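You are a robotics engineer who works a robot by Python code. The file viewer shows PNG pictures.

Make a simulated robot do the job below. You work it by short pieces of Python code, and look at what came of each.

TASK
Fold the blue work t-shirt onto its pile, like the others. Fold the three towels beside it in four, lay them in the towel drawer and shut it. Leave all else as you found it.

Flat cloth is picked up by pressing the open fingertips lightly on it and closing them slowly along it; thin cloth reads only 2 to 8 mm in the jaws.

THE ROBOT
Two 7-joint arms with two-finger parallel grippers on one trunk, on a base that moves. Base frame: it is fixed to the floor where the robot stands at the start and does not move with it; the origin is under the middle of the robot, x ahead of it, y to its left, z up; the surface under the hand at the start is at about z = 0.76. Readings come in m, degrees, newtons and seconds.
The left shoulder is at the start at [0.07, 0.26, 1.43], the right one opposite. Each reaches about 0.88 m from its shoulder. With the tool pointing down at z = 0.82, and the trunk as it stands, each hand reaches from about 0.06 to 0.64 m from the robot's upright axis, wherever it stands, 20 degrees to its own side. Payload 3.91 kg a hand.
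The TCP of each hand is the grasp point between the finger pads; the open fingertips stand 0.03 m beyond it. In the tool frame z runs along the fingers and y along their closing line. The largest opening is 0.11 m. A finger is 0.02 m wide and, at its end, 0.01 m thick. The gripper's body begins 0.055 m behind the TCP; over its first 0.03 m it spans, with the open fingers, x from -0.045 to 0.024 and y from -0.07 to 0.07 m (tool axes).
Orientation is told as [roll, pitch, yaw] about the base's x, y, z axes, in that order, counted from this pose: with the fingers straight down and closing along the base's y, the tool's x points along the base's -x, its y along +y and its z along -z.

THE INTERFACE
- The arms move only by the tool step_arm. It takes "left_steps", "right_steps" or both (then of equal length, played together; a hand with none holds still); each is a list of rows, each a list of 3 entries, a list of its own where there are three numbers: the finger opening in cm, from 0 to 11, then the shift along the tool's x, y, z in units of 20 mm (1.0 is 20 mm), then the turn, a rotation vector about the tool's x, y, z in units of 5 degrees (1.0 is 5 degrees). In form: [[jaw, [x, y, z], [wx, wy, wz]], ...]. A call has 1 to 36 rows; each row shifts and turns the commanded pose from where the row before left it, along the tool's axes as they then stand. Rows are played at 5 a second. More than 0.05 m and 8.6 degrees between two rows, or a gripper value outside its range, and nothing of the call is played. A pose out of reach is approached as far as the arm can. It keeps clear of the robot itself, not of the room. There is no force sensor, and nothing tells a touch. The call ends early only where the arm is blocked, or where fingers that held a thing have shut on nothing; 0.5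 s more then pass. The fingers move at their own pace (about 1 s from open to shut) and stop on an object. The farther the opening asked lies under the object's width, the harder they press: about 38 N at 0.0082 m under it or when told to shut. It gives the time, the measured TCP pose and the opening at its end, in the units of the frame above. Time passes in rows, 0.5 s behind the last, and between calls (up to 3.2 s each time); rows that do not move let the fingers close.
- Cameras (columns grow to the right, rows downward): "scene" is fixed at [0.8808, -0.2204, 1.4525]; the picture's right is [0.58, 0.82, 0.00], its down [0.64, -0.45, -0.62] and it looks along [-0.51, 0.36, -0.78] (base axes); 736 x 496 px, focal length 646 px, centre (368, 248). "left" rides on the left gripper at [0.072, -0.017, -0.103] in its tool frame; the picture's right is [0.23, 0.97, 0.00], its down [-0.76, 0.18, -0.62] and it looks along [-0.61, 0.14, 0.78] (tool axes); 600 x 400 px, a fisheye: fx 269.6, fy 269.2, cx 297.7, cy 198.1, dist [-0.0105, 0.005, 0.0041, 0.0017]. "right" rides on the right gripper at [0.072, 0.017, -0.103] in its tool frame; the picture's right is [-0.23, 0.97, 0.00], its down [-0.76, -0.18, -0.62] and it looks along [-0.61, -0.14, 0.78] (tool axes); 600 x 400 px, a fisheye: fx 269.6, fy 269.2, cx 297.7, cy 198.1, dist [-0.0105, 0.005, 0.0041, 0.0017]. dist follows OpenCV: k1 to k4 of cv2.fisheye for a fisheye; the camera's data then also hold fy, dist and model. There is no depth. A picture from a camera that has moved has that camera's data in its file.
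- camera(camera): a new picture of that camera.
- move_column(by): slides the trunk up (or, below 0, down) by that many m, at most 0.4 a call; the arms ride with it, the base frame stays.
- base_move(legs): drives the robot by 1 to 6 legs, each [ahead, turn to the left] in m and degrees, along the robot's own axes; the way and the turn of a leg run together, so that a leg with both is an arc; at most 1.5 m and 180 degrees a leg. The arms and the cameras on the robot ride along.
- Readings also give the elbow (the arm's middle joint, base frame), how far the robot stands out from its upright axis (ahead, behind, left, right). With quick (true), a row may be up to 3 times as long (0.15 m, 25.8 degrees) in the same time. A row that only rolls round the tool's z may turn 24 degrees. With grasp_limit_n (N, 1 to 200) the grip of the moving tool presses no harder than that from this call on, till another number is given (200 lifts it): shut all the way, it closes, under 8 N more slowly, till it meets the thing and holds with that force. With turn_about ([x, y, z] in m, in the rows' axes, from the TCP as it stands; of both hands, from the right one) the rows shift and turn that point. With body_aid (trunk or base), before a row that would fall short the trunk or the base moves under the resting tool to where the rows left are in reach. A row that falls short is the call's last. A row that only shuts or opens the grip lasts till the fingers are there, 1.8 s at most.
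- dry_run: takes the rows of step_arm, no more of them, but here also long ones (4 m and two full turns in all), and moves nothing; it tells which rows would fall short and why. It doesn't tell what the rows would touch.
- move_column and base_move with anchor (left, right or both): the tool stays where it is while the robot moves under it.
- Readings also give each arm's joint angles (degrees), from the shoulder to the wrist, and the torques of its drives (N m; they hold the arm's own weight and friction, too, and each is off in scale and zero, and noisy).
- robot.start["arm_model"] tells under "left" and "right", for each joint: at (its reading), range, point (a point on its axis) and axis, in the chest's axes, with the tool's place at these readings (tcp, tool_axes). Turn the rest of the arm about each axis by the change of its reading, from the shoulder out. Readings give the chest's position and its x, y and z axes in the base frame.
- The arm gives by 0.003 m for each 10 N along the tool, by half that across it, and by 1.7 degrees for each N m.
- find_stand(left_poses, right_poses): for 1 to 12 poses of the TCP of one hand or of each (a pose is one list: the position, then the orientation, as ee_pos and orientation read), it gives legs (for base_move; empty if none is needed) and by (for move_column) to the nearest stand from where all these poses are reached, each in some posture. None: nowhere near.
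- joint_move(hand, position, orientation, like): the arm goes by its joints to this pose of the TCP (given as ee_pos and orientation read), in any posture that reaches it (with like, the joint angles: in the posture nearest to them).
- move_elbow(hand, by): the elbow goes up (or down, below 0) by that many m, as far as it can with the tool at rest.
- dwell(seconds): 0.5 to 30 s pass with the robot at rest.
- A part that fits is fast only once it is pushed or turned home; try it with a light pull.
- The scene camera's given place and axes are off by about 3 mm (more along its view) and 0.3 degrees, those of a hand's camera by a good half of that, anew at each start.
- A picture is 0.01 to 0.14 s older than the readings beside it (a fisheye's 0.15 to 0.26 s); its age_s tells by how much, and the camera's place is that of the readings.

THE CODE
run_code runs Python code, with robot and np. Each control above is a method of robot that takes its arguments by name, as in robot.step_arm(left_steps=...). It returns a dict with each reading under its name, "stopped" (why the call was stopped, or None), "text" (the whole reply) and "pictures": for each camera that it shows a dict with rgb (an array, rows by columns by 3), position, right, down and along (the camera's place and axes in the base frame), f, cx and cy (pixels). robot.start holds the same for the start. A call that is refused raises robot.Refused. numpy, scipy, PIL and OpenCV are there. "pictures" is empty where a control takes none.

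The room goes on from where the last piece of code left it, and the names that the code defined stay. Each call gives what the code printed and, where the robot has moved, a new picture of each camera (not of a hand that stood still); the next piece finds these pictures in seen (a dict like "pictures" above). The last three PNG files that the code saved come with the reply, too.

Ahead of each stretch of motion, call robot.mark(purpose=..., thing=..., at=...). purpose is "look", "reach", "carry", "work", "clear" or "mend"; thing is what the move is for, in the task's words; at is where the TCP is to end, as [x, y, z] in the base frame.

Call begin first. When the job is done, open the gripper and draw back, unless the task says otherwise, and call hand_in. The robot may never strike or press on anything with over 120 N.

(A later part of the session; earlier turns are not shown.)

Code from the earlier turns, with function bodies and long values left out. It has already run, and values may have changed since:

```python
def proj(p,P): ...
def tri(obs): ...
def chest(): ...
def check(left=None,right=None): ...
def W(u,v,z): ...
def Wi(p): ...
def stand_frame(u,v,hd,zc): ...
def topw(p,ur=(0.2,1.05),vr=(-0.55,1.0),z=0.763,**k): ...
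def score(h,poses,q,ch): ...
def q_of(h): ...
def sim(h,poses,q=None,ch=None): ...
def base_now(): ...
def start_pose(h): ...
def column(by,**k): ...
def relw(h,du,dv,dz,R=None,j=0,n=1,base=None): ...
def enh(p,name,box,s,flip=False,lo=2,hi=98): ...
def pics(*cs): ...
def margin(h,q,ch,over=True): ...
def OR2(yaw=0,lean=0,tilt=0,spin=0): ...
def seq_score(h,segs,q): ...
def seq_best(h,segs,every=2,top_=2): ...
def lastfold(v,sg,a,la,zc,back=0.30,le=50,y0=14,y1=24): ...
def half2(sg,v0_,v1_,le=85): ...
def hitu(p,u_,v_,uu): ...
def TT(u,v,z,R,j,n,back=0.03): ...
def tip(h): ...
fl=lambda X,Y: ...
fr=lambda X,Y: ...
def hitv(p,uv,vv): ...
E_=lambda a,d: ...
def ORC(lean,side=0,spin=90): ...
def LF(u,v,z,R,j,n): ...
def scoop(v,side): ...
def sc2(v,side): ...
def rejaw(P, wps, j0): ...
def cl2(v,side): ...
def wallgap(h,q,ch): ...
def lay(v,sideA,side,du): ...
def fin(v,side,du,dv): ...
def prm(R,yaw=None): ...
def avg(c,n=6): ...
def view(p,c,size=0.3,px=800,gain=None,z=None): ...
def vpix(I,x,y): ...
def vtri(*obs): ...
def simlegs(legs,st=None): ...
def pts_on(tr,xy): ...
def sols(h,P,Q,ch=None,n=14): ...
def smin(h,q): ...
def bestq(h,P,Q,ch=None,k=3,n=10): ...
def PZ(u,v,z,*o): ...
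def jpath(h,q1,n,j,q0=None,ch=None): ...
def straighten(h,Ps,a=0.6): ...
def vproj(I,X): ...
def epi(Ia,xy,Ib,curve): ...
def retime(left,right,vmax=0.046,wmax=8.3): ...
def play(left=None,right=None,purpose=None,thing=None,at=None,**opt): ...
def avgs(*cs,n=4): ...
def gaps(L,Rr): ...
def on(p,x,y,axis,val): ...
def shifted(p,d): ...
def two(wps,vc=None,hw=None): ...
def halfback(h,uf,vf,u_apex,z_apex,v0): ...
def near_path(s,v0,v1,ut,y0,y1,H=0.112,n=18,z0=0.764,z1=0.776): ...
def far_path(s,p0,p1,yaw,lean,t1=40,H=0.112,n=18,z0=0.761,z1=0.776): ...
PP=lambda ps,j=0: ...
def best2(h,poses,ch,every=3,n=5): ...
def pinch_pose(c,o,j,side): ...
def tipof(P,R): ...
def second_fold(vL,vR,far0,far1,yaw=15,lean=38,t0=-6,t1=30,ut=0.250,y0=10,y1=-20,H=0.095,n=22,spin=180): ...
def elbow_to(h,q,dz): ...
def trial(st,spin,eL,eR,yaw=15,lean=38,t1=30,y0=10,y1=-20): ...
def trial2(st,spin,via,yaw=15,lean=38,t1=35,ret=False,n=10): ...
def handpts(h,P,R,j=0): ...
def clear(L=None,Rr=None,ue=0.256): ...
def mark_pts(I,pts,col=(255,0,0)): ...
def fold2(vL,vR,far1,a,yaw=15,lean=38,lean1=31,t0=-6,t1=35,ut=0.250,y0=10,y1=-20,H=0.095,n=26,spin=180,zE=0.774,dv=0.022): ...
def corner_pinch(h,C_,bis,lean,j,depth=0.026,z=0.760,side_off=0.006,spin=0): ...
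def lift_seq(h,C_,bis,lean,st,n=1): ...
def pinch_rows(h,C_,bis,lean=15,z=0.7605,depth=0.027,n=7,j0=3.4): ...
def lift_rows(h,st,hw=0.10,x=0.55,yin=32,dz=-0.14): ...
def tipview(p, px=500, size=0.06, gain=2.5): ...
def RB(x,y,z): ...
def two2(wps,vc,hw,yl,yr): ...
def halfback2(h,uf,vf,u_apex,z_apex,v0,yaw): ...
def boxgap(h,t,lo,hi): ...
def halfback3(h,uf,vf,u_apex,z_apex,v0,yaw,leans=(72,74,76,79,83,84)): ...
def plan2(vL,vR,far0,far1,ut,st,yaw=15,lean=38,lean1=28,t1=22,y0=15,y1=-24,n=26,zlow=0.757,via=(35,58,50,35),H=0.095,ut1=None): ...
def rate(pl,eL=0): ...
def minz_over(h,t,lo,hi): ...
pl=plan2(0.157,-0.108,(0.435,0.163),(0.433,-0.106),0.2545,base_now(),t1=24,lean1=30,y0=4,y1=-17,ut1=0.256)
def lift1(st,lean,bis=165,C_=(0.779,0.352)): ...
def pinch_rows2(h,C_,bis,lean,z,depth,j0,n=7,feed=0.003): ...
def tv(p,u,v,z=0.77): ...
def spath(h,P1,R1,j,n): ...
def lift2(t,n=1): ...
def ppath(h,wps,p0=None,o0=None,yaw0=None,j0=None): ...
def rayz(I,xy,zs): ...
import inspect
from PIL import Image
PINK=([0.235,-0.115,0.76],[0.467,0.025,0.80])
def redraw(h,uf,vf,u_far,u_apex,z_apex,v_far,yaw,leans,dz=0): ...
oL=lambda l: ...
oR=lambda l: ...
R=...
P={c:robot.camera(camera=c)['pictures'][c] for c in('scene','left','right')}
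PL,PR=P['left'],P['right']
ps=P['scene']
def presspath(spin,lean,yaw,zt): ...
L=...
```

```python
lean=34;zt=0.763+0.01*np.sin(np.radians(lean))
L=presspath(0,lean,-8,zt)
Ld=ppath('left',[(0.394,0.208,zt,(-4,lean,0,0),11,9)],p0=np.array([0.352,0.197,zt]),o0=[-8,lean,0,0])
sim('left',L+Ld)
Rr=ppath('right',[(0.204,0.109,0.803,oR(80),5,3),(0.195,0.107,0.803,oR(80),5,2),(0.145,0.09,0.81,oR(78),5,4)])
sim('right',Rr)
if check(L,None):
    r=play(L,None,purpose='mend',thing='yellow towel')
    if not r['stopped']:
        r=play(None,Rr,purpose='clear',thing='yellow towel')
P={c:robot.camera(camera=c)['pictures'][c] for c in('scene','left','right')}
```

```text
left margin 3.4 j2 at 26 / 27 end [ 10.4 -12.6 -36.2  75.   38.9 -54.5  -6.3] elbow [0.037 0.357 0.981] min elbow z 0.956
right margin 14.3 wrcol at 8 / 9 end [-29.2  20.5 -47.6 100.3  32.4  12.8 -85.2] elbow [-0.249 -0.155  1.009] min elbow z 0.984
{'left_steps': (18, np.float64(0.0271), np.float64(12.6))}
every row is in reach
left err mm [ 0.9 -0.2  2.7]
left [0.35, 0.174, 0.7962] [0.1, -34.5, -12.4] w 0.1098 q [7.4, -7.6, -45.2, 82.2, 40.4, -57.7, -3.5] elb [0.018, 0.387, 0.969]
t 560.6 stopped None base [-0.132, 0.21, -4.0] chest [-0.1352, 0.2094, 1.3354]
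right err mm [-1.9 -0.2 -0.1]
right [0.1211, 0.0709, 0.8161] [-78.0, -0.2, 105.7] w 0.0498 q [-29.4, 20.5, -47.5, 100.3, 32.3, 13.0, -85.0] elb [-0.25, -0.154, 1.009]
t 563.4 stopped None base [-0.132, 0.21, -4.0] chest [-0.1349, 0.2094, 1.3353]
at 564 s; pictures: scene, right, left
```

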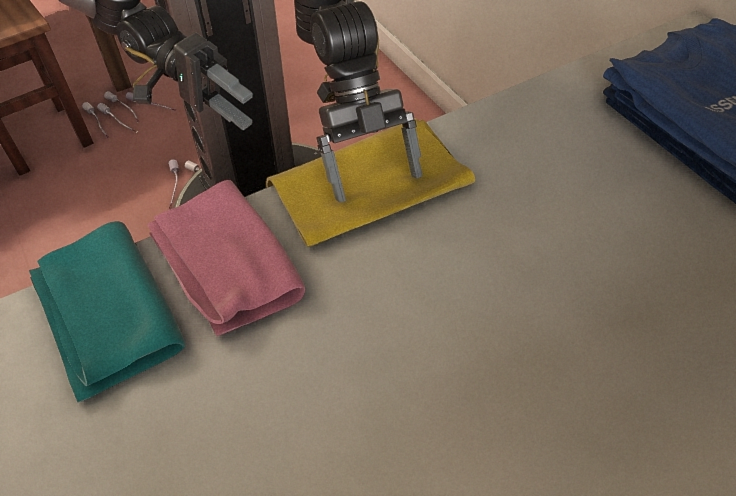

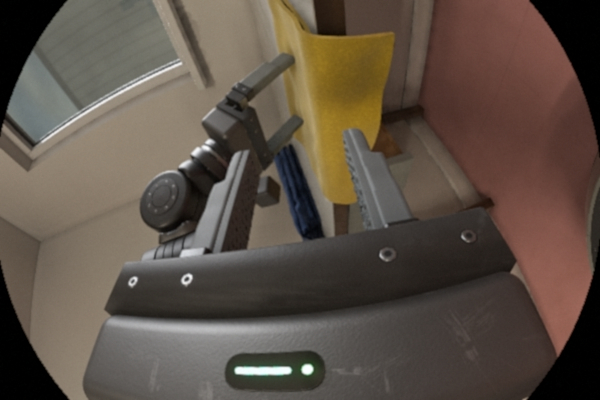

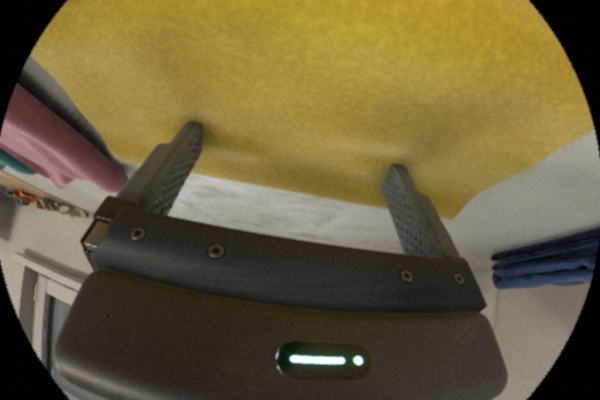

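```python
Ld=ppath('left',[(0.364,0.200,zt+0.0008,(-7,lean,0,0),11,3),(0.394,0.208,zt+0.0008,(-4,lean,0,0),11,6)])
r=play(Ld,None,purpose='mend',thing='yellow towel')
P={c:robot.camera(camera=c)['pictures'][c] for c in('scene','left','right')}
PL,PR=P['left'],P['right']
Image.fromarray(PR['rgb'][0:260,200:490]).resize((1160,1040),Image.LANCZOS).save('b.png')
topw(P['scene'],ur=(0.15,0.55),vr=(-0.05,0.45),res=0.0005,grid=0.05,z=0.768).save('c.png')
```

```text
left err mm [-0.6 -0.5  1.9]
left [0.391, 0.1805, 0.7962] [0.0, -34.3, -8.4] w 0.1098 q [13.7, -6.5, -45.6, 76.3, 35.1, -59.4, 7.4] elb [0.059, 0.392, 0.977]
t 565.9 stopped None base [-0.132, 0.21, -4.0] chest [-0.1351, 0.209, 1.335]
at 566 s; pictures: scene, left, b.png, c.png
```

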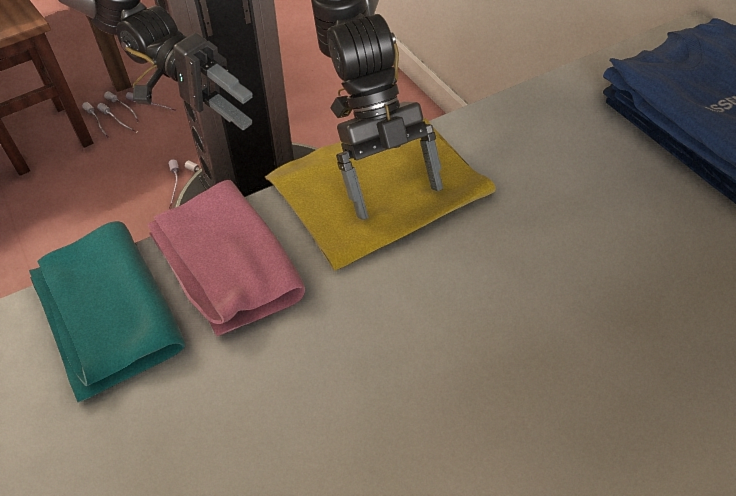

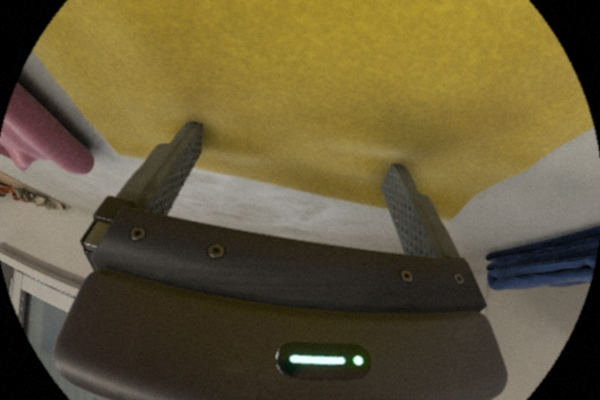

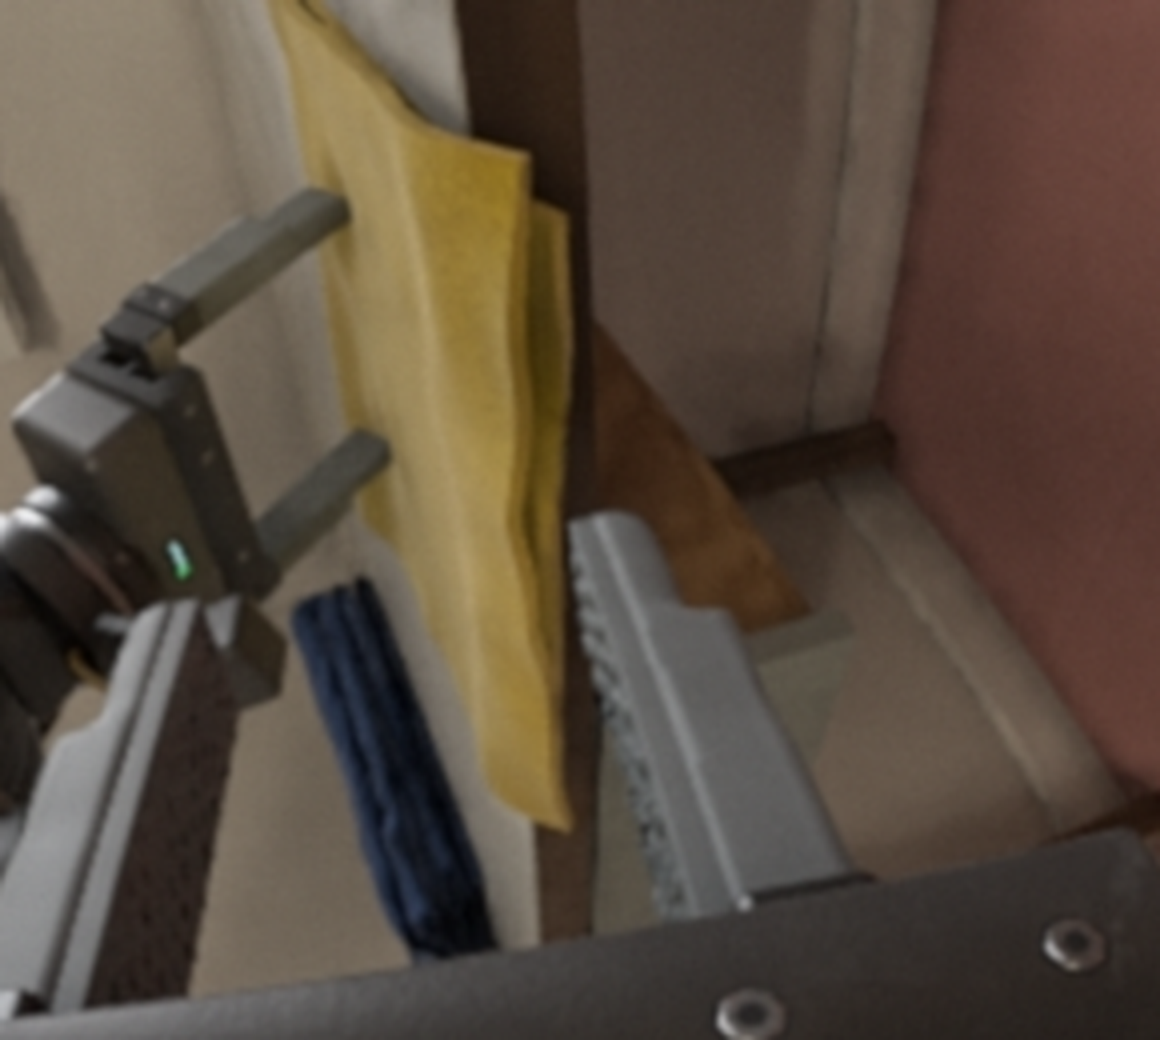

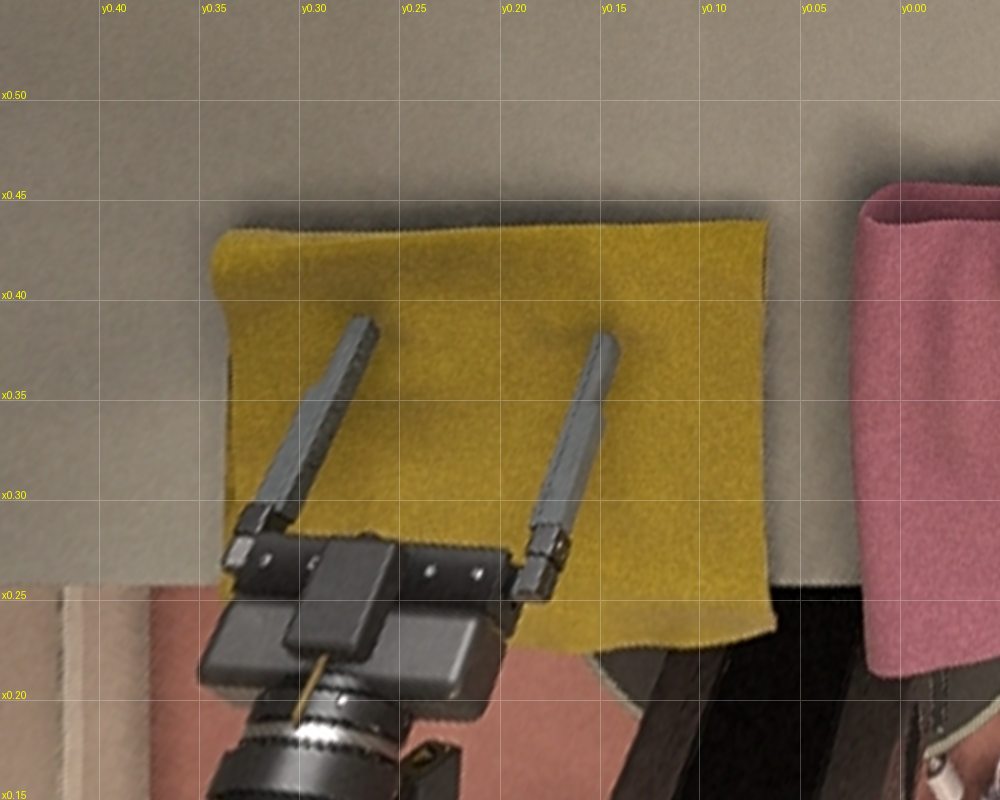

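```python
for nm,(x,y),vs in (('topR',(528,153),(0.062,0.066)),('lowR',(568,212),(0.07,0.08)),('topL',(570,830),(0.325,0.335)),('edgeR',(470,120),(0.066,)),('edgeL',(535,830),(0.34,))):
    for v in vs:print(nm,on(PR,200+x/4,y/4,1,v).round(4))
ps=P['scene']
pp=proj(ps,W(0.234,0.062,0.768));print(pp)
print(Wi(tri([(ps,*np.ravel(pp)[:2]),(PR,200+528/4,153/4)])[0]) if 0 else '')
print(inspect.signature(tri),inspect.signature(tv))
Image.fromarray(PR['rgb'][130:240,290:400]).resize((1100,1100),Image.LANCZOS).save('b.png')
```

```text
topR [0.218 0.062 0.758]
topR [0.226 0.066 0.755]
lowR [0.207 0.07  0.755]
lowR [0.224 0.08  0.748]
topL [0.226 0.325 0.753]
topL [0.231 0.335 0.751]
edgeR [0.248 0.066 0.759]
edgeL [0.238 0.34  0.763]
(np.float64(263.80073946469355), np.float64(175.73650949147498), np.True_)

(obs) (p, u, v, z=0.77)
at 566 s; pictures: b.png
```

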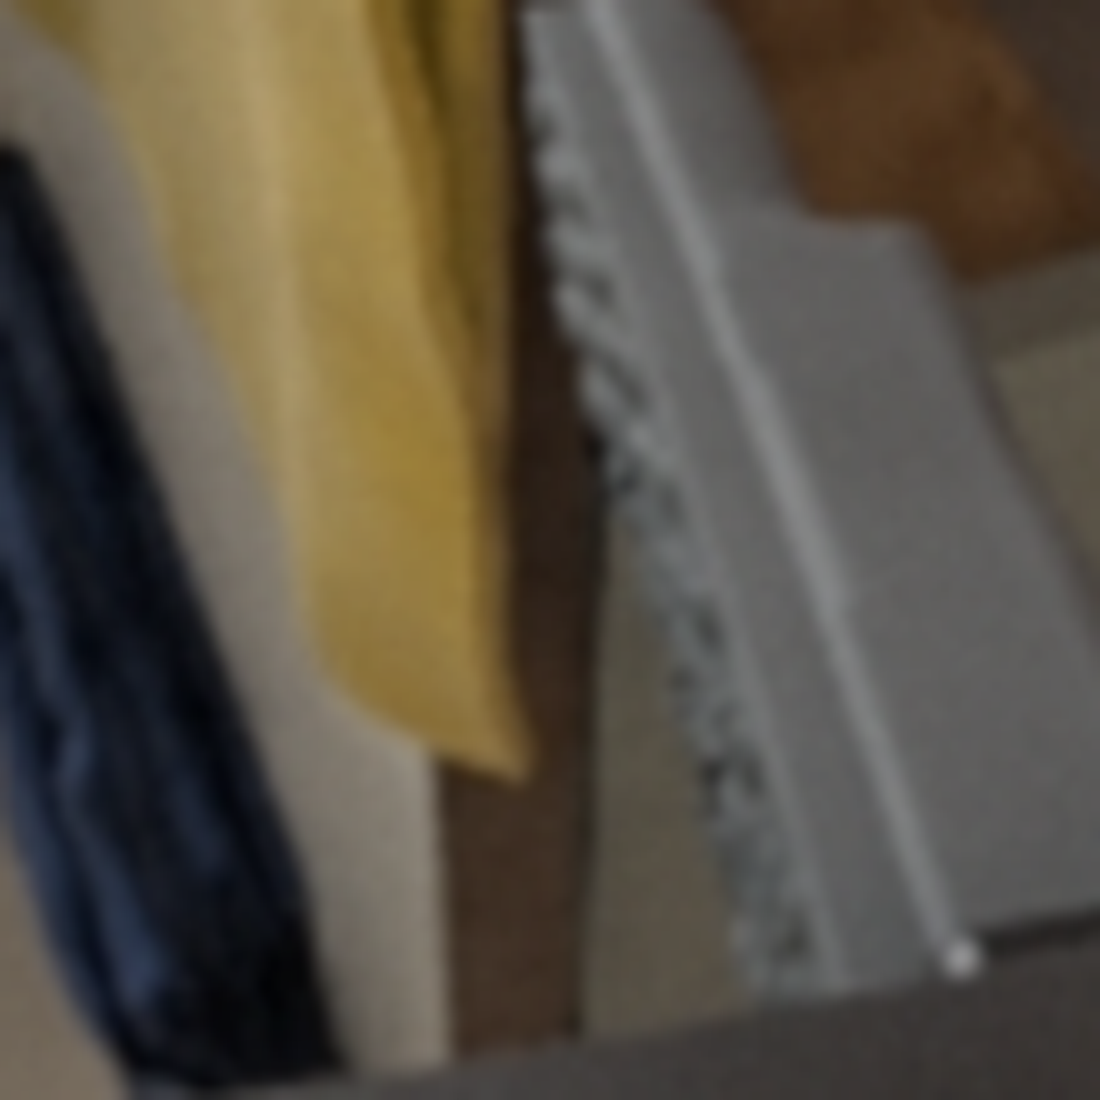

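```python
c=[k for k,v in globals().items() if isinstance(v,str) and 'def plan2' in v];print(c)
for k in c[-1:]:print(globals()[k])
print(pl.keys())
for key in('A','cl','f','rel'):
    for k,h in enumerate(('left','right')):
        t=pl[key][k];print(key,h,len(t))
        for P_,R_,j in t[::3]+t[-1:]:print('   ',Wi(P_+0.03*R_[:,2]).round(4),np.round(prm(R_),0),j)
```

```text
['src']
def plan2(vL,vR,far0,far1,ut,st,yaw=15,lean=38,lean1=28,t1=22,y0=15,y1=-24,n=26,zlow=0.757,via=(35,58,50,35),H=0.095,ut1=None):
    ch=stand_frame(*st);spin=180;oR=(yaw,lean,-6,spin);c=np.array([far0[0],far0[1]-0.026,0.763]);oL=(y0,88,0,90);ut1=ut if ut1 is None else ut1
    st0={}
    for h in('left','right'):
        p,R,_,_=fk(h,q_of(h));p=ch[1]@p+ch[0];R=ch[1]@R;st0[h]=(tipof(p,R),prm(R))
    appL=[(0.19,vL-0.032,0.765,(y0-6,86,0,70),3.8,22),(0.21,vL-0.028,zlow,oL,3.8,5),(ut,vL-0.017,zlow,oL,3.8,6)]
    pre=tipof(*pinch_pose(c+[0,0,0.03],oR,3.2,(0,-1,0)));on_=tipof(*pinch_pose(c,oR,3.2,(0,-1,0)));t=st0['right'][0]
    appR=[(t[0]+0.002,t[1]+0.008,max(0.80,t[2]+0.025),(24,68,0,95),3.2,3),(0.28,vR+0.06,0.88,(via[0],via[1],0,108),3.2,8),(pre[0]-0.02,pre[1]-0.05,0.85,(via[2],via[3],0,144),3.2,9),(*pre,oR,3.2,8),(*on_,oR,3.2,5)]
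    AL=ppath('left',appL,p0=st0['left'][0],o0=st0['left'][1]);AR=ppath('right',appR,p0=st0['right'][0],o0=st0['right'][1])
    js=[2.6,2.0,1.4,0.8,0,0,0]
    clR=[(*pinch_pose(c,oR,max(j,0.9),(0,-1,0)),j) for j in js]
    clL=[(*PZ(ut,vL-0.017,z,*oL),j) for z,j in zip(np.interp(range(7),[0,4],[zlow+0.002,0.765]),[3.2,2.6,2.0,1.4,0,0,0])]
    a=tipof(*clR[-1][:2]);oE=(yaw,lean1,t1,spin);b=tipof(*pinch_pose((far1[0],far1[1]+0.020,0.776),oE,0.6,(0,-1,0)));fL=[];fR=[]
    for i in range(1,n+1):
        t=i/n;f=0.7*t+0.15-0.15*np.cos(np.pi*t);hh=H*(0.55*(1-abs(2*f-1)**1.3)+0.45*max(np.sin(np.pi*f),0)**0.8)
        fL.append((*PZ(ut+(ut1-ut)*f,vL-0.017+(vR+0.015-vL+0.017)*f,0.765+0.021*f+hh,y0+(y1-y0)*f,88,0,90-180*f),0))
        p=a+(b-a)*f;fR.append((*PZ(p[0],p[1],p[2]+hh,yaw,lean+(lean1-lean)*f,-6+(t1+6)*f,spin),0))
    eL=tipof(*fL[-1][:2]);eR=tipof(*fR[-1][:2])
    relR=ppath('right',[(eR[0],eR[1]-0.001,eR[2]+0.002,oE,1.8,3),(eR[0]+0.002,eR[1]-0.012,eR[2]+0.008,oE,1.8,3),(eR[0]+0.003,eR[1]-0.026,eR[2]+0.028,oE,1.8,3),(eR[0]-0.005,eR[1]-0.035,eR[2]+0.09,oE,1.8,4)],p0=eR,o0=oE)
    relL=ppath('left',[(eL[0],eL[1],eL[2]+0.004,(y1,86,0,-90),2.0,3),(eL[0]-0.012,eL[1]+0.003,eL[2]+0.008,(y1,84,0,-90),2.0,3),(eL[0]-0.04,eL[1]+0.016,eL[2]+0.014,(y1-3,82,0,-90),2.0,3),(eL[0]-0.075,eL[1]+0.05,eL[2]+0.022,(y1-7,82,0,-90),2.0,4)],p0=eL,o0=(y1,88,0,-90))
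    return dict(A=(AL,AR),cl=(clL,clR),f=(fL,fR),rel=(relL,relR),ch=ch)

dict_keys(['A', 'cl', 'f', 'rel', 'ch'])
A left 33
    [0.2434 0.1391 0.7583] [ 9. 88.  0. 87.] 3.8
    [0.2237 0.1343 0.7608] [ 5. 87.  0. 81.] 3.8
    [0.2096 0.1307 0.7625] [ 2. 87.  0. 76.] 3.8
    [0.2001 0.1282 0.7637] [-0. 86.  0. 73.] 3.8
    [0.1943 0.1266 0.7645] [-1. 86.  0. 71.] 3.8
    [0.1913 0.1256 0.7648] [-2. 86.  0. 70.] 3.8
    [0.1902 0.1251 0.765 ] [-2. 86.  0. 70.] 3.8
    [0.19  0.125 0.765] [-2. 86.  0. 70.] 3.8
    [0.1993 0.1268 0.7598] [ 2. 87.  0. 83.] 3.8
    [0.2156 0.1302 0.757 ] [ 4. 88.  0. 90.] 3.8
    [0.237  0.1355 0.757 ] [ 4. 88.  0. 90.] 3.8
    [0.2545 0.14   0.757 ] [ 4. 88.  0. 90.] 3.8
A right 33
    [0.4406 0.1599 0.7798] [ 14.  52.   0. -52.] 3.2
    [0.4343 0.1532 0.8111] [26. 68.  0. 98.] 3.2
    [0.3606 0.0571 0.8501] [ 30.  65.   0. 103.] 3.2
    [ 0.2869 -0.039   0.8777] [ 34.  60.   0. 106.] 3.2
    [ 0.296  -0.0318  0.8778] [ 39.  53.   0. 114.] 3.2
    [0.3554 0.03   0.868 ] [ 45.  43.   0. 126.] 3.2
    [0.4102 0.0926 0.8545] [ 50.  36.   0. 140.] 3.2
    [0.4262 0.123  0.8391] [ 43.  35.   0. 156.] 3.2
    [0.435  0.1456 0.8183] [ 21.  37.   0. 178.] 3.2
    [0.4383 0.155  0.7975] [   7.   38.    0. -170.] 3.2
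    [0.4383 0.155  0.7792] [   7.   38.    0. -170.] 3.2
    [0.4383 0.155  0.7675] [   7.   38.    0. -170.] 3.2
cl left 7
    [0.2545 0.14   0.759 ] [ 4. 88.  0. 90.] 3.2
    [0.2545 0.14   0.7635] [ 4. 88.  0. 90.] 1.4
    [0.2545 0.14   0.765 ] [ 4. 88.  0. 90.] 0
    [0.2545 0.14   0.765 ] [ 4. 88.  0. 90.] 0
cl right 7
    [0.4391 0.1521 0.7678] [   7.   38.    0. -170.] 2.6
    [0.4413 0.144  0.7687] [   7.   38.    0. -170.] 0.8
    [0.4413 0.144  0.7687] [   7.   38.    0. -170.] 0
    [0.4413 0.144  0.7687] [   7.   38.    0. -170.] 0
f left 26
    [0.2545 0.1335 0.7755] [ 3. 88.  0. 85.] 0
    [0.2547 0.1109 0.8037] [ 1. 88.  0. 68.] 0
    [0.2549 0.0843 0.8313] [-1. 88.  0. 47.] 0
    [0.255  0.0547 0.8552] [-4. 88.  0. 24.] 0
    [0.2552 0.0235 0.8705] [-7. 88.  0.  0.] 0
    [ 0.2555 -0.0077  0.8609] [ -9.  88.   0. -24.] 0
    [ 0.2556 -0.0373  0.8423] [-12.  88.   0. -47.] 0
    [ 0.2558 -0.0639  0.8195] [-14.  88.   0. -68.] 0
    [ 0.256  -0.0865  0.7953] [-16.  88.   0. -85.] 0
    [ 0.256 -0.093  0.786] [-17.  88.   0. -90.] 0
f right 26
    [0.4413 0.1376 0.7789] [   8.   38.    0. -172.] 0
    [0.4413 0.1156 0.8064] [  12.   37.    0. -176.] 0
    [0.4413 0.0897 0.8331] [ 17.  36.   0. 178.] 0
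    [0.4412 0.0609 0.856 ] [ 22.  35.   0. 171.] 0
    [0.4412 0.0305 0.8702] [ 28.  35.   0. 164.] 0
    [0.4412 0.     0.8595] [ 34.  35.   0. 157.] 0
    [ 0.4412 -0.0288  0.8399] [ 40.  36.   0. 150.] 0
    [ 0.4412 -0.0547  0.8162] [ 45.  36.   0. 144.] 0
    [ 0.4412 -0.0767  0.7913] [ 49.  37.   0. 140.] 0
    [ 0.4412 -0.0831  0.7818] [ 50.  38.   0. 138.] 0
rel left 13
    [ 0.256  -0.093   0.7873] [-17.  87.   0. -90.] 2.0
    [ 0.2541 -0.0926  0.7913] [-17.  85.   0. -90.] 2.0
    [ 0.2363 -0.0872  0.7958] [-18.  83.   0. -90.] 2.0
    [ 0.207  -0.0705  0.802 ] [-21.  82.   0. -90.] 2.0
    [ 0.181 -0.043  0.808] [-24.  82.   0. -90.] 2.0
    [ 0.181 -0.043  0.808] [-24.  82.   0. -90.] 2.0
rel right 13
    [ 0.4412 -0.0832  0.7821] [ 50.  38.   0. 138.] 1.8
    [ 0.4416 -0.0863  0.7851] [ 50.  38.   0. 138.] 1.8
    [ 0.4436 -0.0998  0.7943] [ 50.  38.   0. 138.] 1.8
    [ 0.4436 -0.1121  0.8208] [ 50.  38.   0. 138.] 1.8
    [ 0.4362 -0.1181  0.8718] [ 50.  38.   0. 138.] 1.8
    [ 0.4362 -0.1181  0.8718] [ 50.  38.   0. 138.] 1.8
at 566 s; pictures: none, as the robot has not moved
```

```python
def plan3(vL,vR,far0,far1,ut,yaw=15,lean=38,lean1=30,t1=24,y0=6,y1=-17,n=26,zlow=0.7555,via=(35,58,50,35),H=0.095,ut1=None,dz=0):
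    spin=180;oR_=(yaw,lean,-6,spin);c=np.array([far0[0],far0[1]-0.026,0.763]);oL_=(y0,88,0,90);ut1=ut if ut1 is None else ut1
    tl=tip('left');tr=tip('right')
    pre=tipof(*pinch_pose(c+[0,0,0.03],oR_,3.2,(0,-1,0)));on_=tipof(*pinch_pose(c,oR_,3.2,(0,-1,0)))
    A0L=ppath('left',[(tl[0]-0.002,tl[1]+0.002,tl[2]+0.03,(-4,35,0,0),11,3),(0.30,0.29,0.86,(-4,55,0,25),7,7),(0.205,vL-0.02,0.82+dz*0.6,(y0-6,78,0,58),4.2,7),(0.185,vL-0.027,0.765+dz,(y0-4,86,0,75),4.2,7)])
    A0R=ppath('right',[(tr[0]+0.01,tr[1],tr[2]+0.02,(22,74,0,92),4,4),(0.28,vR+0.06,0.88+dz*0.6,(via[0],via[1],0,108),3.2,9),(pre[0]-0.02,pre[1]-0.05,0.85+dz,(via[2],via[3],0,144),3.2,11)])
    AL=ppath('left',[(0.20,vL-0.026,zlow,oL_,4.2,7),(ut,vL-0.017,zlow,oL_,4.2,6)],p0=np.array([0.185,vL-0.027,0.765]),o0=[y0-4,86,0,75])
    AR=ppath('right',[(*pre,oR_,3.2,8),(*on_,oR_,3.2,5)],p0=np.array([pre[0]-0.02,pre[1]-0.05,0.85]),o0=[via[2],via[3],0,144])
    js=[2.6,2.0,1.4,0.8,0,0,0]
    clR=[(*pinch_pose(c,oR_,max(j,0.9),(0,-1,0)),j) for j in js]
    clL=[(*PZ(ut,vL-0.017,z,*oL_),j) for z,j in zip(np.interp(range(7),[0,4],[zlow+0.002,0.765]),[3.4,2.7,2.0,1.4,0,0,0])]
    a=tipof(*clR[-1][:2]);oE=(yaw,lean1,t1,spin);b=tipof(*pinch_pose((far1[0],far1[1]+0.020,0.776),oE,0.6,(0,-1,0)));fL=[];fR=[]
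    for i in range(1,n+1):
        t=i/n;f=0.7*t+0.15-0.15*np.cos(np.pi*t);hh=H*(0.55*(1-abs(2*f-1)**1.3)+0.45*max(np.sin(np.pi*f),0)**0.8)
        fL.append((*PZ(ut+(ut1-ut)*f,vL-0.017+(vR+0.015-vL+0.017)*f,0.765+0.021*f+hh,y0+(y1-y0)*f,88,0,90-180*f),0))
        p=a+(b-a)*f;fR.append((*PZ(p[0],p[1],p[2]+hh,yaw,lean+(lean1-lean)*f,-6+(t1+6)*f,spin),0))
    eL=tipof(*fL[-1][:2]);eR=tipof(*fR[-1][:2])
    relR=ppath('right',[(eR[0],eR[1]-0.001,eR[2]+0.002,oE,1.8,3),(eR[0]+0.002,eR[1]-0.012,eR[2]+0.008,oE,1.8,3),(eR[0]+0.003,eR[1]-0.026,eR[2]+0.028,oE,1.8,3),(eR[0]-0.005,eR[1]-0.035,eR[2]+0.09,oE,1.8,4)],p0=eR,o0=oE)
    relL=ppath('left',[(eL[0],eL[1],eL[2]+0.004,(y1,86,0,-90),2.0,3),(eL[0]-0.012,eL[1]+0.003,eL[2]+0.008,(y1,84,0,-90),2.0,3),(eL[0]-0.04,eL[1]+0.016,eL[2]+0.014,(y1-3,82,0,-90),2.0,3),(eL[0]-0.075,eL[1]+0.05,eL[2]+0.022,(y1-7,82,0,-90),2.0,4)],p0=eL,o0=(y1,88,0,-90))
    return dict(A0=(A0L,A0R),A=(AL,AR),cl=(clL,clR),f=(fL,fR),rel=(relL,relR),dz=dz)
def rate3(pl,hd=None,eL=0):
    b=base_now();ch0=chest();ch=stand_frame(b[0],b[1],b[2] if hd is None else hd,b[3]-pl['dz']);out=[]
    for k,h in enumerate(('left','right')):
        m0,k0,i0,o=score(h,pl['A0'][k][1::2],q_of(h),ch0);q=o[-1][0]
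        if h=='left' and eL:q=elbow_to(h,q,eL)
        m,kk,i,o=score(h,pl['A'][k][::2]+pl['cl'][k][-1:]+pl['f'][k][1::2]+pl['rel'][k][2::3],q,ch);out.append(f'{h[0]} A0 {m0:.1f} {k0}@{i0}; {m:.1f} {kk}@{i} {o[7][0].round()} {o[20][0].round()}')
    print(' | '.join(out))
for dz in(0,0.085):
    pl=plan3(0.337,0.066,(0.415,0.335),(0.416,0.068),0.252,ut1=0.250,dz=dz);print(dz);rate3(pl)
```

```text
0
l A0 10.5 j2@0; -3.4 j2@20 [-11.  -2. -47.  61.  60.  26. 114.] [  4. -19. -86.  27.  72.  11. -48.] | r A0 15.5 wrcol@0; 3.2 j2@6 [ 45. -11. -90.  51. -12. -57. -95.] [ 30.  24. -48.  77. -41. -29. -98.]
0.085
l A0 10.5 j2@0; 9.7 j2@20 [-14.   6. -55.  88.  62.  12.  99.] [  4.  -6. -87.  70.  69.  -1. -76.] | r A0 15.4 j4@5; 5.8 j2@6 [ 55.  -8. -88.  66. -41. -64. -67.] [ 36.  28. -48.  91. -53. -34. -80.]
at 566 s; pictures: none, as the robot has not moved
```

```python
clear(*pl['A0']);clear(*pl['A']);clear(*pl['f']);clear(*pl['rel'])
print(boxgap('right',pl['f'][1]+pl['rel'][1],*PINK),boxgap('left',pl['f'][0]+pl['rel'][0],*PINK))
L,R=retime(*pl['A0']);print(len(L));ok=check(L,R)
```

```text
left body-table 0.078 @ 0 finger-table 0.015 @ 0
right body-table 0.159 @ 9 finger-table 0.1112 @ 6
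hand-hand 0.094 @ 8
left body-table 0.086 @ 12 finger-table 0.0037 @ 12
right body-table 0.039 @ 12 finger-table -0.0014 @ 12
hand-hand 0.067 @ 12
left body-table 0.081 @ 25 finger-table 0.0059 @ 0
right body-table 0.04 @ 25 finger-table 0.0119 @ 0
hand-hand 0.076 @ 0
left body-table 0.082 @ 0 finger-table 0.0084 @ 0
right body-table 0.04 @ 0 finger-table 0.0098 @ 0
hand-hand 0.096 @ 2
(np.float64(0.0), 25) (np.float64(0.046), 28)
24
{'left_steps': (24, np.float64(0.0248), np.float64(6.7)), 'right_steps': (24, np.float64(0.0242), np.float64(5.6))}
every row is in reach
at 566 s; pictures: scene
```

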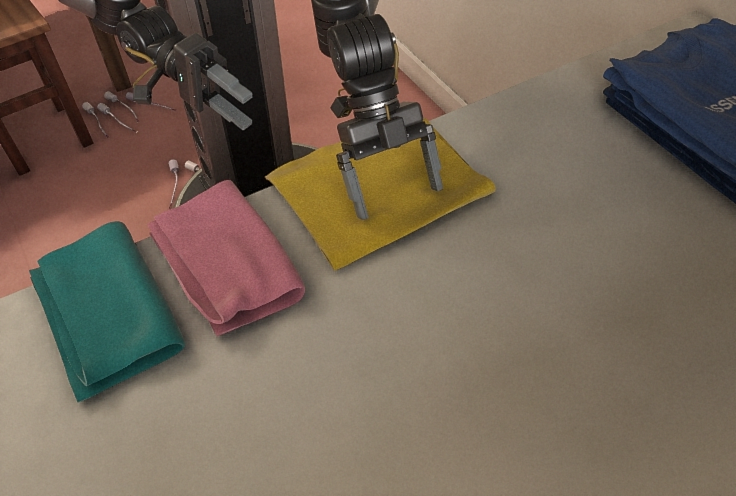

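```python
for t1,l1 in((20,28),(18,26),(16,28),(18,22)):
    q_=plan3(0.337,0.066,(0.415,0.335),(0.416,0.068),0.252,ut1=0.250,dz=0.085,t1=t1,lean1=l1)
    print(t1,l1,boxgap('right',q_['f'][1]+q_['rel'][1],*PINK));rate3(q_)
pl=plan3(0.337,0.066,(0.415,0.335),(0.416,0.068),0.252,ut1=0.250,dz=0.085,t1=18,lean1=26)
r=play(*pl['A0'],purpose='reach',thing='yellow towel')
if not r['stopped']: r=column(-0.085)
P={c:robot.camera(camera=c)['pictures'][c] for c in('scene','left','right')}
PL,PR=P['left'],P['right']
Image.fromarray(PL['rgb'][0:260,150:440]).resize((1160,1040),Image.LANCZOS).save('a.png')
topw(P['scene'],ur=(0.15,0.55),vr=(-0.05,0.45),res=0.0005,grid=0.05,z=0.768).save('c.png')
for h in('left','right'):print(h,tip(h),q_of(h))
```

```text
20 28 (np.float64(0.008), 25)
l A0 10.5 j2@0; 9.7 j2@20 [-14.   6. -55.  88.  62.  12.  99.] [  4.  -6. -87.  70.  69.  -1. -76.] | r A0 15.4 j4@5; 1.1 j5@14 [ 55.  -8. -88.  66. -41. -64. -67.] [ 37.  26. -46.  90. -59. -39. -80.]
18 26 (np.float64(0.013), 25)
l A0 10.5 j2@0; 9.7 j2@20 [-14.   6. -55.  88.  62.  12.  99.] [  4.  -6. -87.  70.  69.  -1. -76.] | r A0 15.4 j4@5; 1.0 j5@13 [ 55.  -8. -88.  66. -41. -64. -67.] [ 41.  26. -51.  89. -60. -38. -75.]
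16 28 (np.float64(0.014), 25)
l A0 10.5 j2@0; 9.7 j2@20 [-14.   6. -55.  88.  62.  12.  99.] [  4.  -6. -87.  70.  69.  -1. -76.] | r A0 15.4 j4@5; 1.0 j5@13 [ 55.  -8. -88.  66. -41. -64. -67.] [ 41.  27. -53.  91. -58. -41. -76.]
18 22 (np.float64(0.018), 25)
l A0 10.5 j2@0; 9.7 j2@20 [-14.   6. -55.  88.  62.  12.  99.] [  4.  -6. -87.  70.  69.  -1. -76.] | r A0 15.4 j4@5; 1.0 j5@13 [ 55.  -8. -88.  66. -41. -64. -67.] [ 46.  25. -55.  86. -64. -34. -72.]
left err mm [ 0.8  1.  -0.5]
right err mm [-0.9 -1.  -0.7]
left [0.1781, 0.2978, 0.8516] [-86.1, -15.1, 86.8] w 0.0422 q [-19.9, 9.9, -61.5, 93.3, 65.5, 14.2, 82.6] elb [-0.158, 0.51, 0.975]
right [0.4046, 0.2338, 0.9589] [-22.5, 27.3, -175.7] w 0.0319 q [51.2, 7.4, -61.9, 89.3, -64.7, -47.1, -57.1] elb [0.219, -0.098, 1.109]
t 571.2 stopped None base [-0.132, 0.21, -4.0] chest [-0.1341, 0.2095, 1.3349]
chest z 1.2496 stopped None
left [0.1854 0.3106 0.7653] [-19.4  10.2 -62.6  93.4  66.4  13.7  82.7]
right [0.3976 0.2762 0.8503] [ 51.2   7.3 -61.8  89.3 -64.8 -47.1 -57.1]
at 573 s; pictures: scene, right, left, a.png, c.png
```

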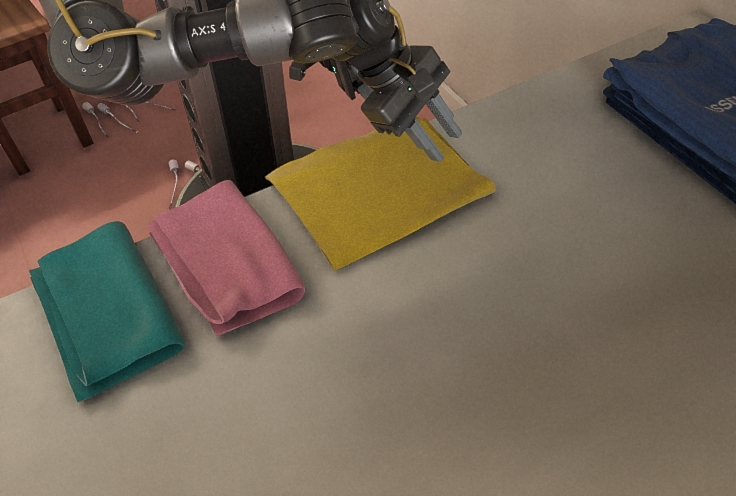

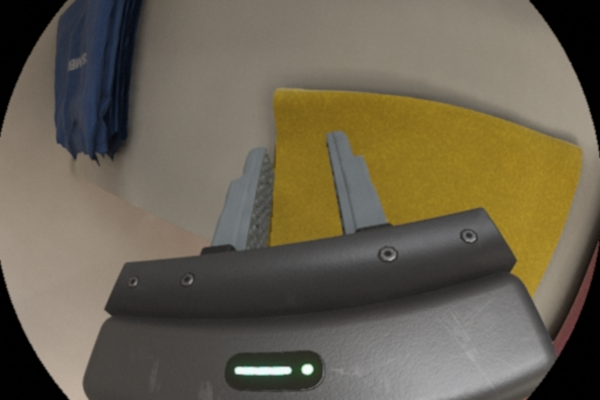

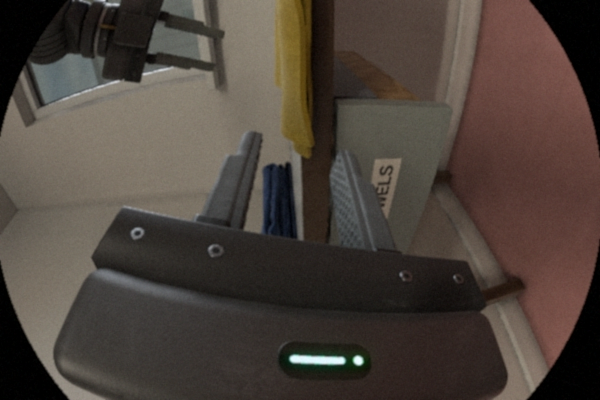

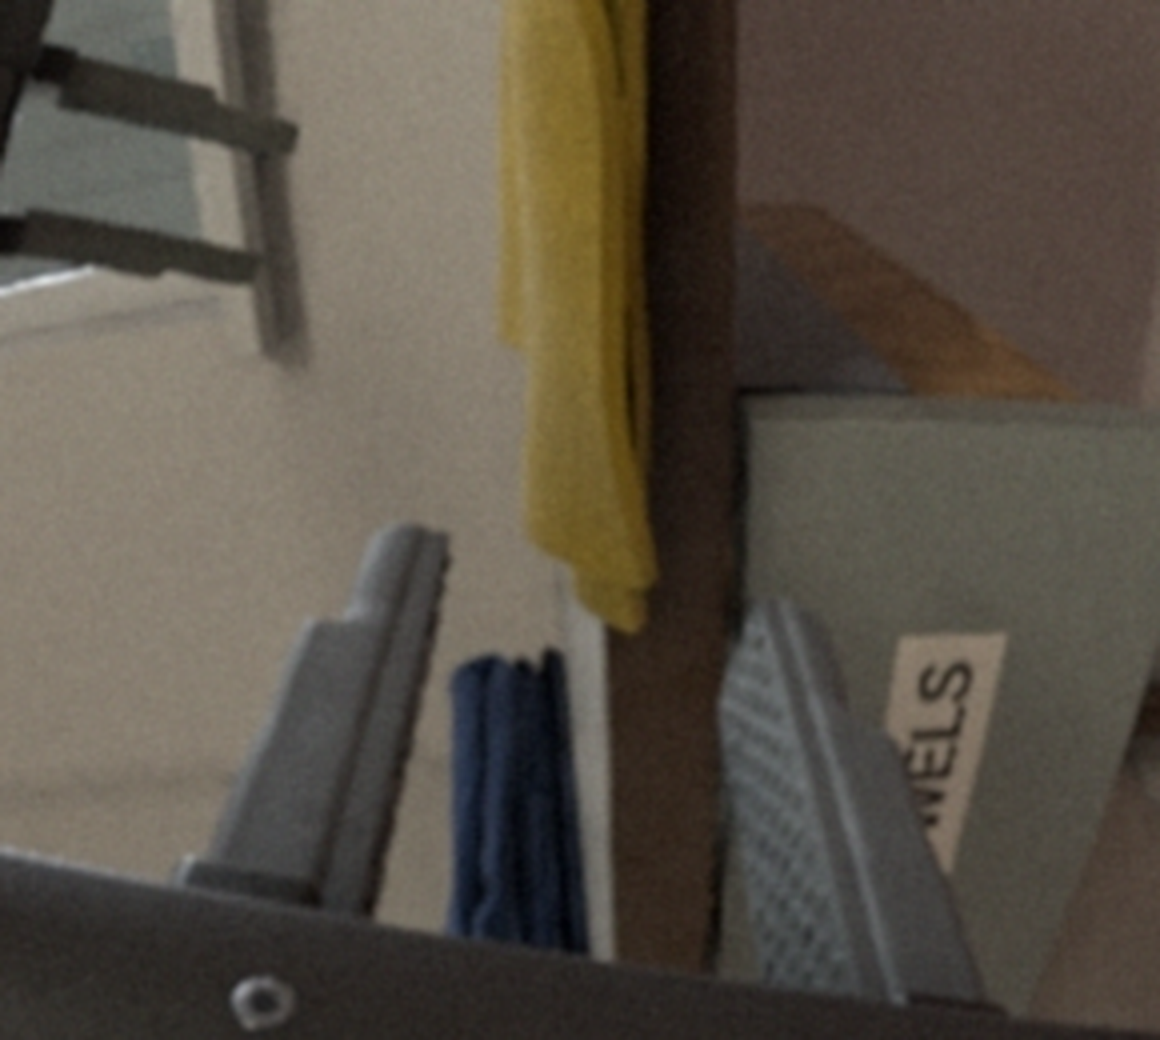

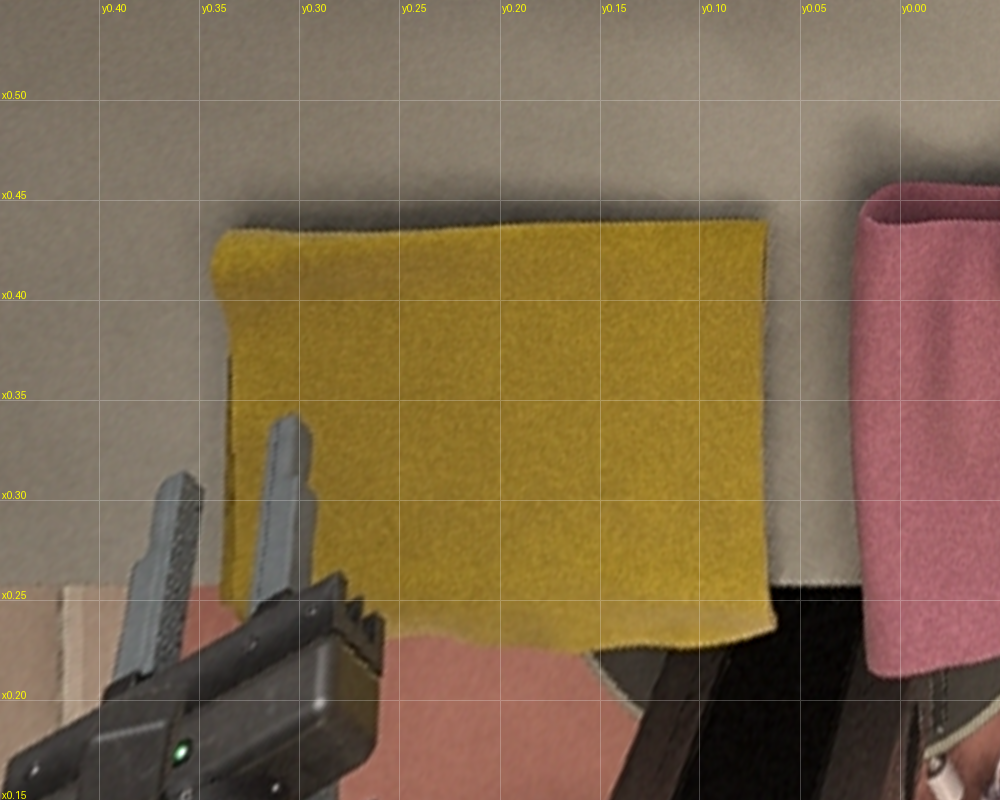

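```python
for nm,(x,y) in dict(top=(655,580),low=(640,630),topedge=(530,540),lowedge=(585,598)).items():
    print(nm,[on(PL,150+x/4,y/4,0,u).round(4) for u in(0.225,0.24,0.256)])
for x,y in((275,89),(274,120),(273,150),(272,200),(271,243),(350,90),(581,149),(545,270)):print((x,y),on(PR,x,y,2,0.768).round(4),on(PR,x,y,2,0.778).round(4))
def rate4(pl):
    out=[]
    for k,h in enumerate(('left','right')):
        m,kk,i,o=score(h,pl['A'][k][::2]+pl['cl'][k][-1:]+pl['f'][k][1::2]+pl['rel'][k][2::3],q_of(h),chest());out.append(f'{h[0]} {m:.1f} {kk}@{i} {o[7][0].round()} {o[14][0].round()} {o[20][0].round()}')
    print(' | '.join(out))
for yaw,t1,l1 in((15,18,26),(10,20,28),(15,21,28),(20,20,28),(10,21,27),(5,20,28)):
    q_=plan3(0.337,0.066,(0.415,0.335),(0.416,0.068),0.252,ut1=0.250,dz=0.085,t1=t1,lean1=l1,yaw=yaw)
    print(yaw,t1,l1,boxgap('right',q_['f'][1]+q_['rel'][1],*PINK));rate4(q_)
```

```text
top [array([0.225, 0.328, 0.752]), array([0.24 , 0.336, 0.75 ]), array([0.256, 0.345, 0.748])]
low [array([0.225, 0.338, 0.755]), array([0.24 , 0.347, 0.753]), array([0.256, 0.357, 0.752])]
topedge [array([0.225, 0.318, 0.774]), array([0.24 , 0.325, 0.774]), array([0.256, 0.334, 0.774])]
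lowedge [array([0.225, 0.33 , 0.765]), array([0.24 , 0.339, 0.764]), array([0.256, 0.348, 0.763])]
(275, 89) [0.443 0.345 0.768] [0.442 0.339 0.778]
(274, 120) [0.414 0.343 0.768] [0.414 0.337 0.778]
(273, 150) [0.385 0.341 0.768] [0.387 0.335 0.778]
(272, 200) [0.336 0.338 0.768] [0.34  0.332 0.778]
(271, 243) [0.29  0.335 0.768] [0.296 0.33  0.778]
(350, 90) [0.446 0.274 0.768] [0.445 0.271 0.778]
(581, 149) [0.441 0.069 0.768] [0.44  0.075 0.778]
(545, 270) [0.334 0.068 0.768] [0.338 0.075 0.778]
15 18 26 (np.float64(0.013), 25)
l 9.6 j2@20 [-14.   6. -56.  88.  63.  12.  99.] [ -4.   3. -77. 103.  70.  -2. -18.] [  5.  -6. -88.  70.  70.  -2. -76.] | r 1.0 j5@13 [ 55.  -8. -88.  66. -42. -64. -67.] [ 54.  10. -58.  93. -83. -57. -46.] [ 42.  26. -52.  90. -60. -38. -75.]
10 20 28 (np.float64(0.008), 25)
l 9.6 j2@20 [-14.   6. -56.  88.  63.  12.  99.] [ -4.   3. -77. 103.  70.  -2. -18.] [  5.  -6. -88.  70.  70.  -2. -76.] | r 1.0 j5@13 [ 54. -10. -87.  63. -44. -67. -63.] [ 55.  10. -62.  94. -82. -58. -38.] [ 42.  29. -57.  93. -52. -38. -70.]
15 21 28 (np.float64(0.007), 25)
l 9.6 j2@20 [-14.   6. -56.  88.  63.  12.  99.] [ -4.   3. -77. 103.  70.  -2. -18.] [  5.  -6. -88.  70.  70.  -2. -76.] | r 1.8 j5@13 [ 55.  -8. -88.  66. -42. -64. -67.] [ 50.  10. -53.  94. -82. -59. -51.] [ 37.  26. -46.  90. -59. -37. -79.]
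20 20 28 (np.float64(0.008), 25)
l 9.6 j2@20 [-14.   6. -56.  88.  63.  12.  99.] [ -4.   3. -77. 103.  70.  -2. -18.] [  5.  -6. -88.  70.  70.  -2. -76.] | r 6.9 j5@13 [ 56.  -6. -89.  69. -40. -62. -72.] [ 53.  13. -58.  95. -77. -54. -55.] [ 41.  28. -52.  89. -57. -32. -80.]
10 21 27 (np.float64(0.008), 25)
l 9.6 j2@20 [-14.   6. -56.  88.  63.  12.  99.] [ -4.   3. -77. 103.  70.  -2. -18.] [  5.  -6. -88.  70.  70.  -2. -76.] | r 1.0 j5@13 [ 54. -10. -87.  63. -44. -67. -63.] [ 55.  10. -61.  94. -82. -58. -39.] [ 42.  29. -56.  92. -54. -37. -70.]
5 20 28 (np.float64(0.008), 25)
l 9.6 j2@20 [-14.   6. -56.  88.  63.  12.  99.] [ -4.   3. -77. 103.  70.  -2. -18.] [  5.  -6. -88.  70.  70.  -2. -76.] | r 1.0 j5@12 [ 54. -13. -85.  60. -45. -70. -59.] [ 28. -12. -14.  94. -83. -93. -84.] [  20.    3.   -4.   91.  -70.  -66. -102.]
at 573 s; pictures: none, as the robot has not moved
```

```python
pl=plan3(0.335,0.066,(0.417,0.338),(0.417,0.066),0.2515,ut1=0.250,dz=0.085,t1=20,lean1=28,yaw=20,zlow=0.756)
rate4(pl);clear(*pl['A'])
L,R=retime(*pl['A'])
if check(L,R): r=play(*pl['A'],purpose='reach',thing='yellow towel')
P={c:robot.camera(camera=c)['pictures'][c] for c in('scene','left','right')}
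PL,PR=P['left'],P['right']
tile_=Image.fromarray(np.hstack([PL['rgb'][40:260,190:410],PR['rgb'][40:260,190:410]])).resize((1760,880),Image.LANCZOS);tile_.save('a.png')
```

```text
l 9.6 j2@20 [-14.   6. -56.  88.  63.  12.  99.] [ -4.   3. -77. 103.  70.  -2. -18.] [  5.  -6. -88.  70.  70.  -2. -76.] | r 7.2 j5@14 [ 56.  -7. -89.  68. -39. -61. -72.] [ 53.  12. -58.  95. -77. -54. -55.] [ 41.  28. -52.  89. -57. -32. -81.]
left body-table 0.086 @ 12 finger-table 0.0042 @ 12
right body-table 0.039 @ 12 finger-table -0.0014 @ 12
hand-hand 0.066 @ 12
{'left_steps': (13, np.float64(0.0115), np.float64(3.7)), 'right_steps': (13, np.float64(0.0174), np.float64(5.6))}
every row is in reach
left err mm [ 0.5  0.3 -0.5]
right err mm [ 0.4 -0.1  2.2]
left [0.2446, 0.2981, 0.7565] [-88.1, -0.3, 91.7] w 0.0422 q [-14.3, 4.8, -54.0, 85.8, 61.7, 13.7, 99.8] elb [-0.121, 0.476, 0.878]
right [0.4238, 0.2959, 0.7932] [7.9, 38.3, -159.5] w 0.0319 q [55.7, -8.5, -90.3, 66.5, -38.5, -61.6, -71.6] elb [0.228, 0.01, 1.041]
t 575.8 stopped None base [-0.132, 0.21, -4.0] chest [-0.1352, 0.2092, 1.2498]
at 576 s; pictures: scene, right, left, a.png
```

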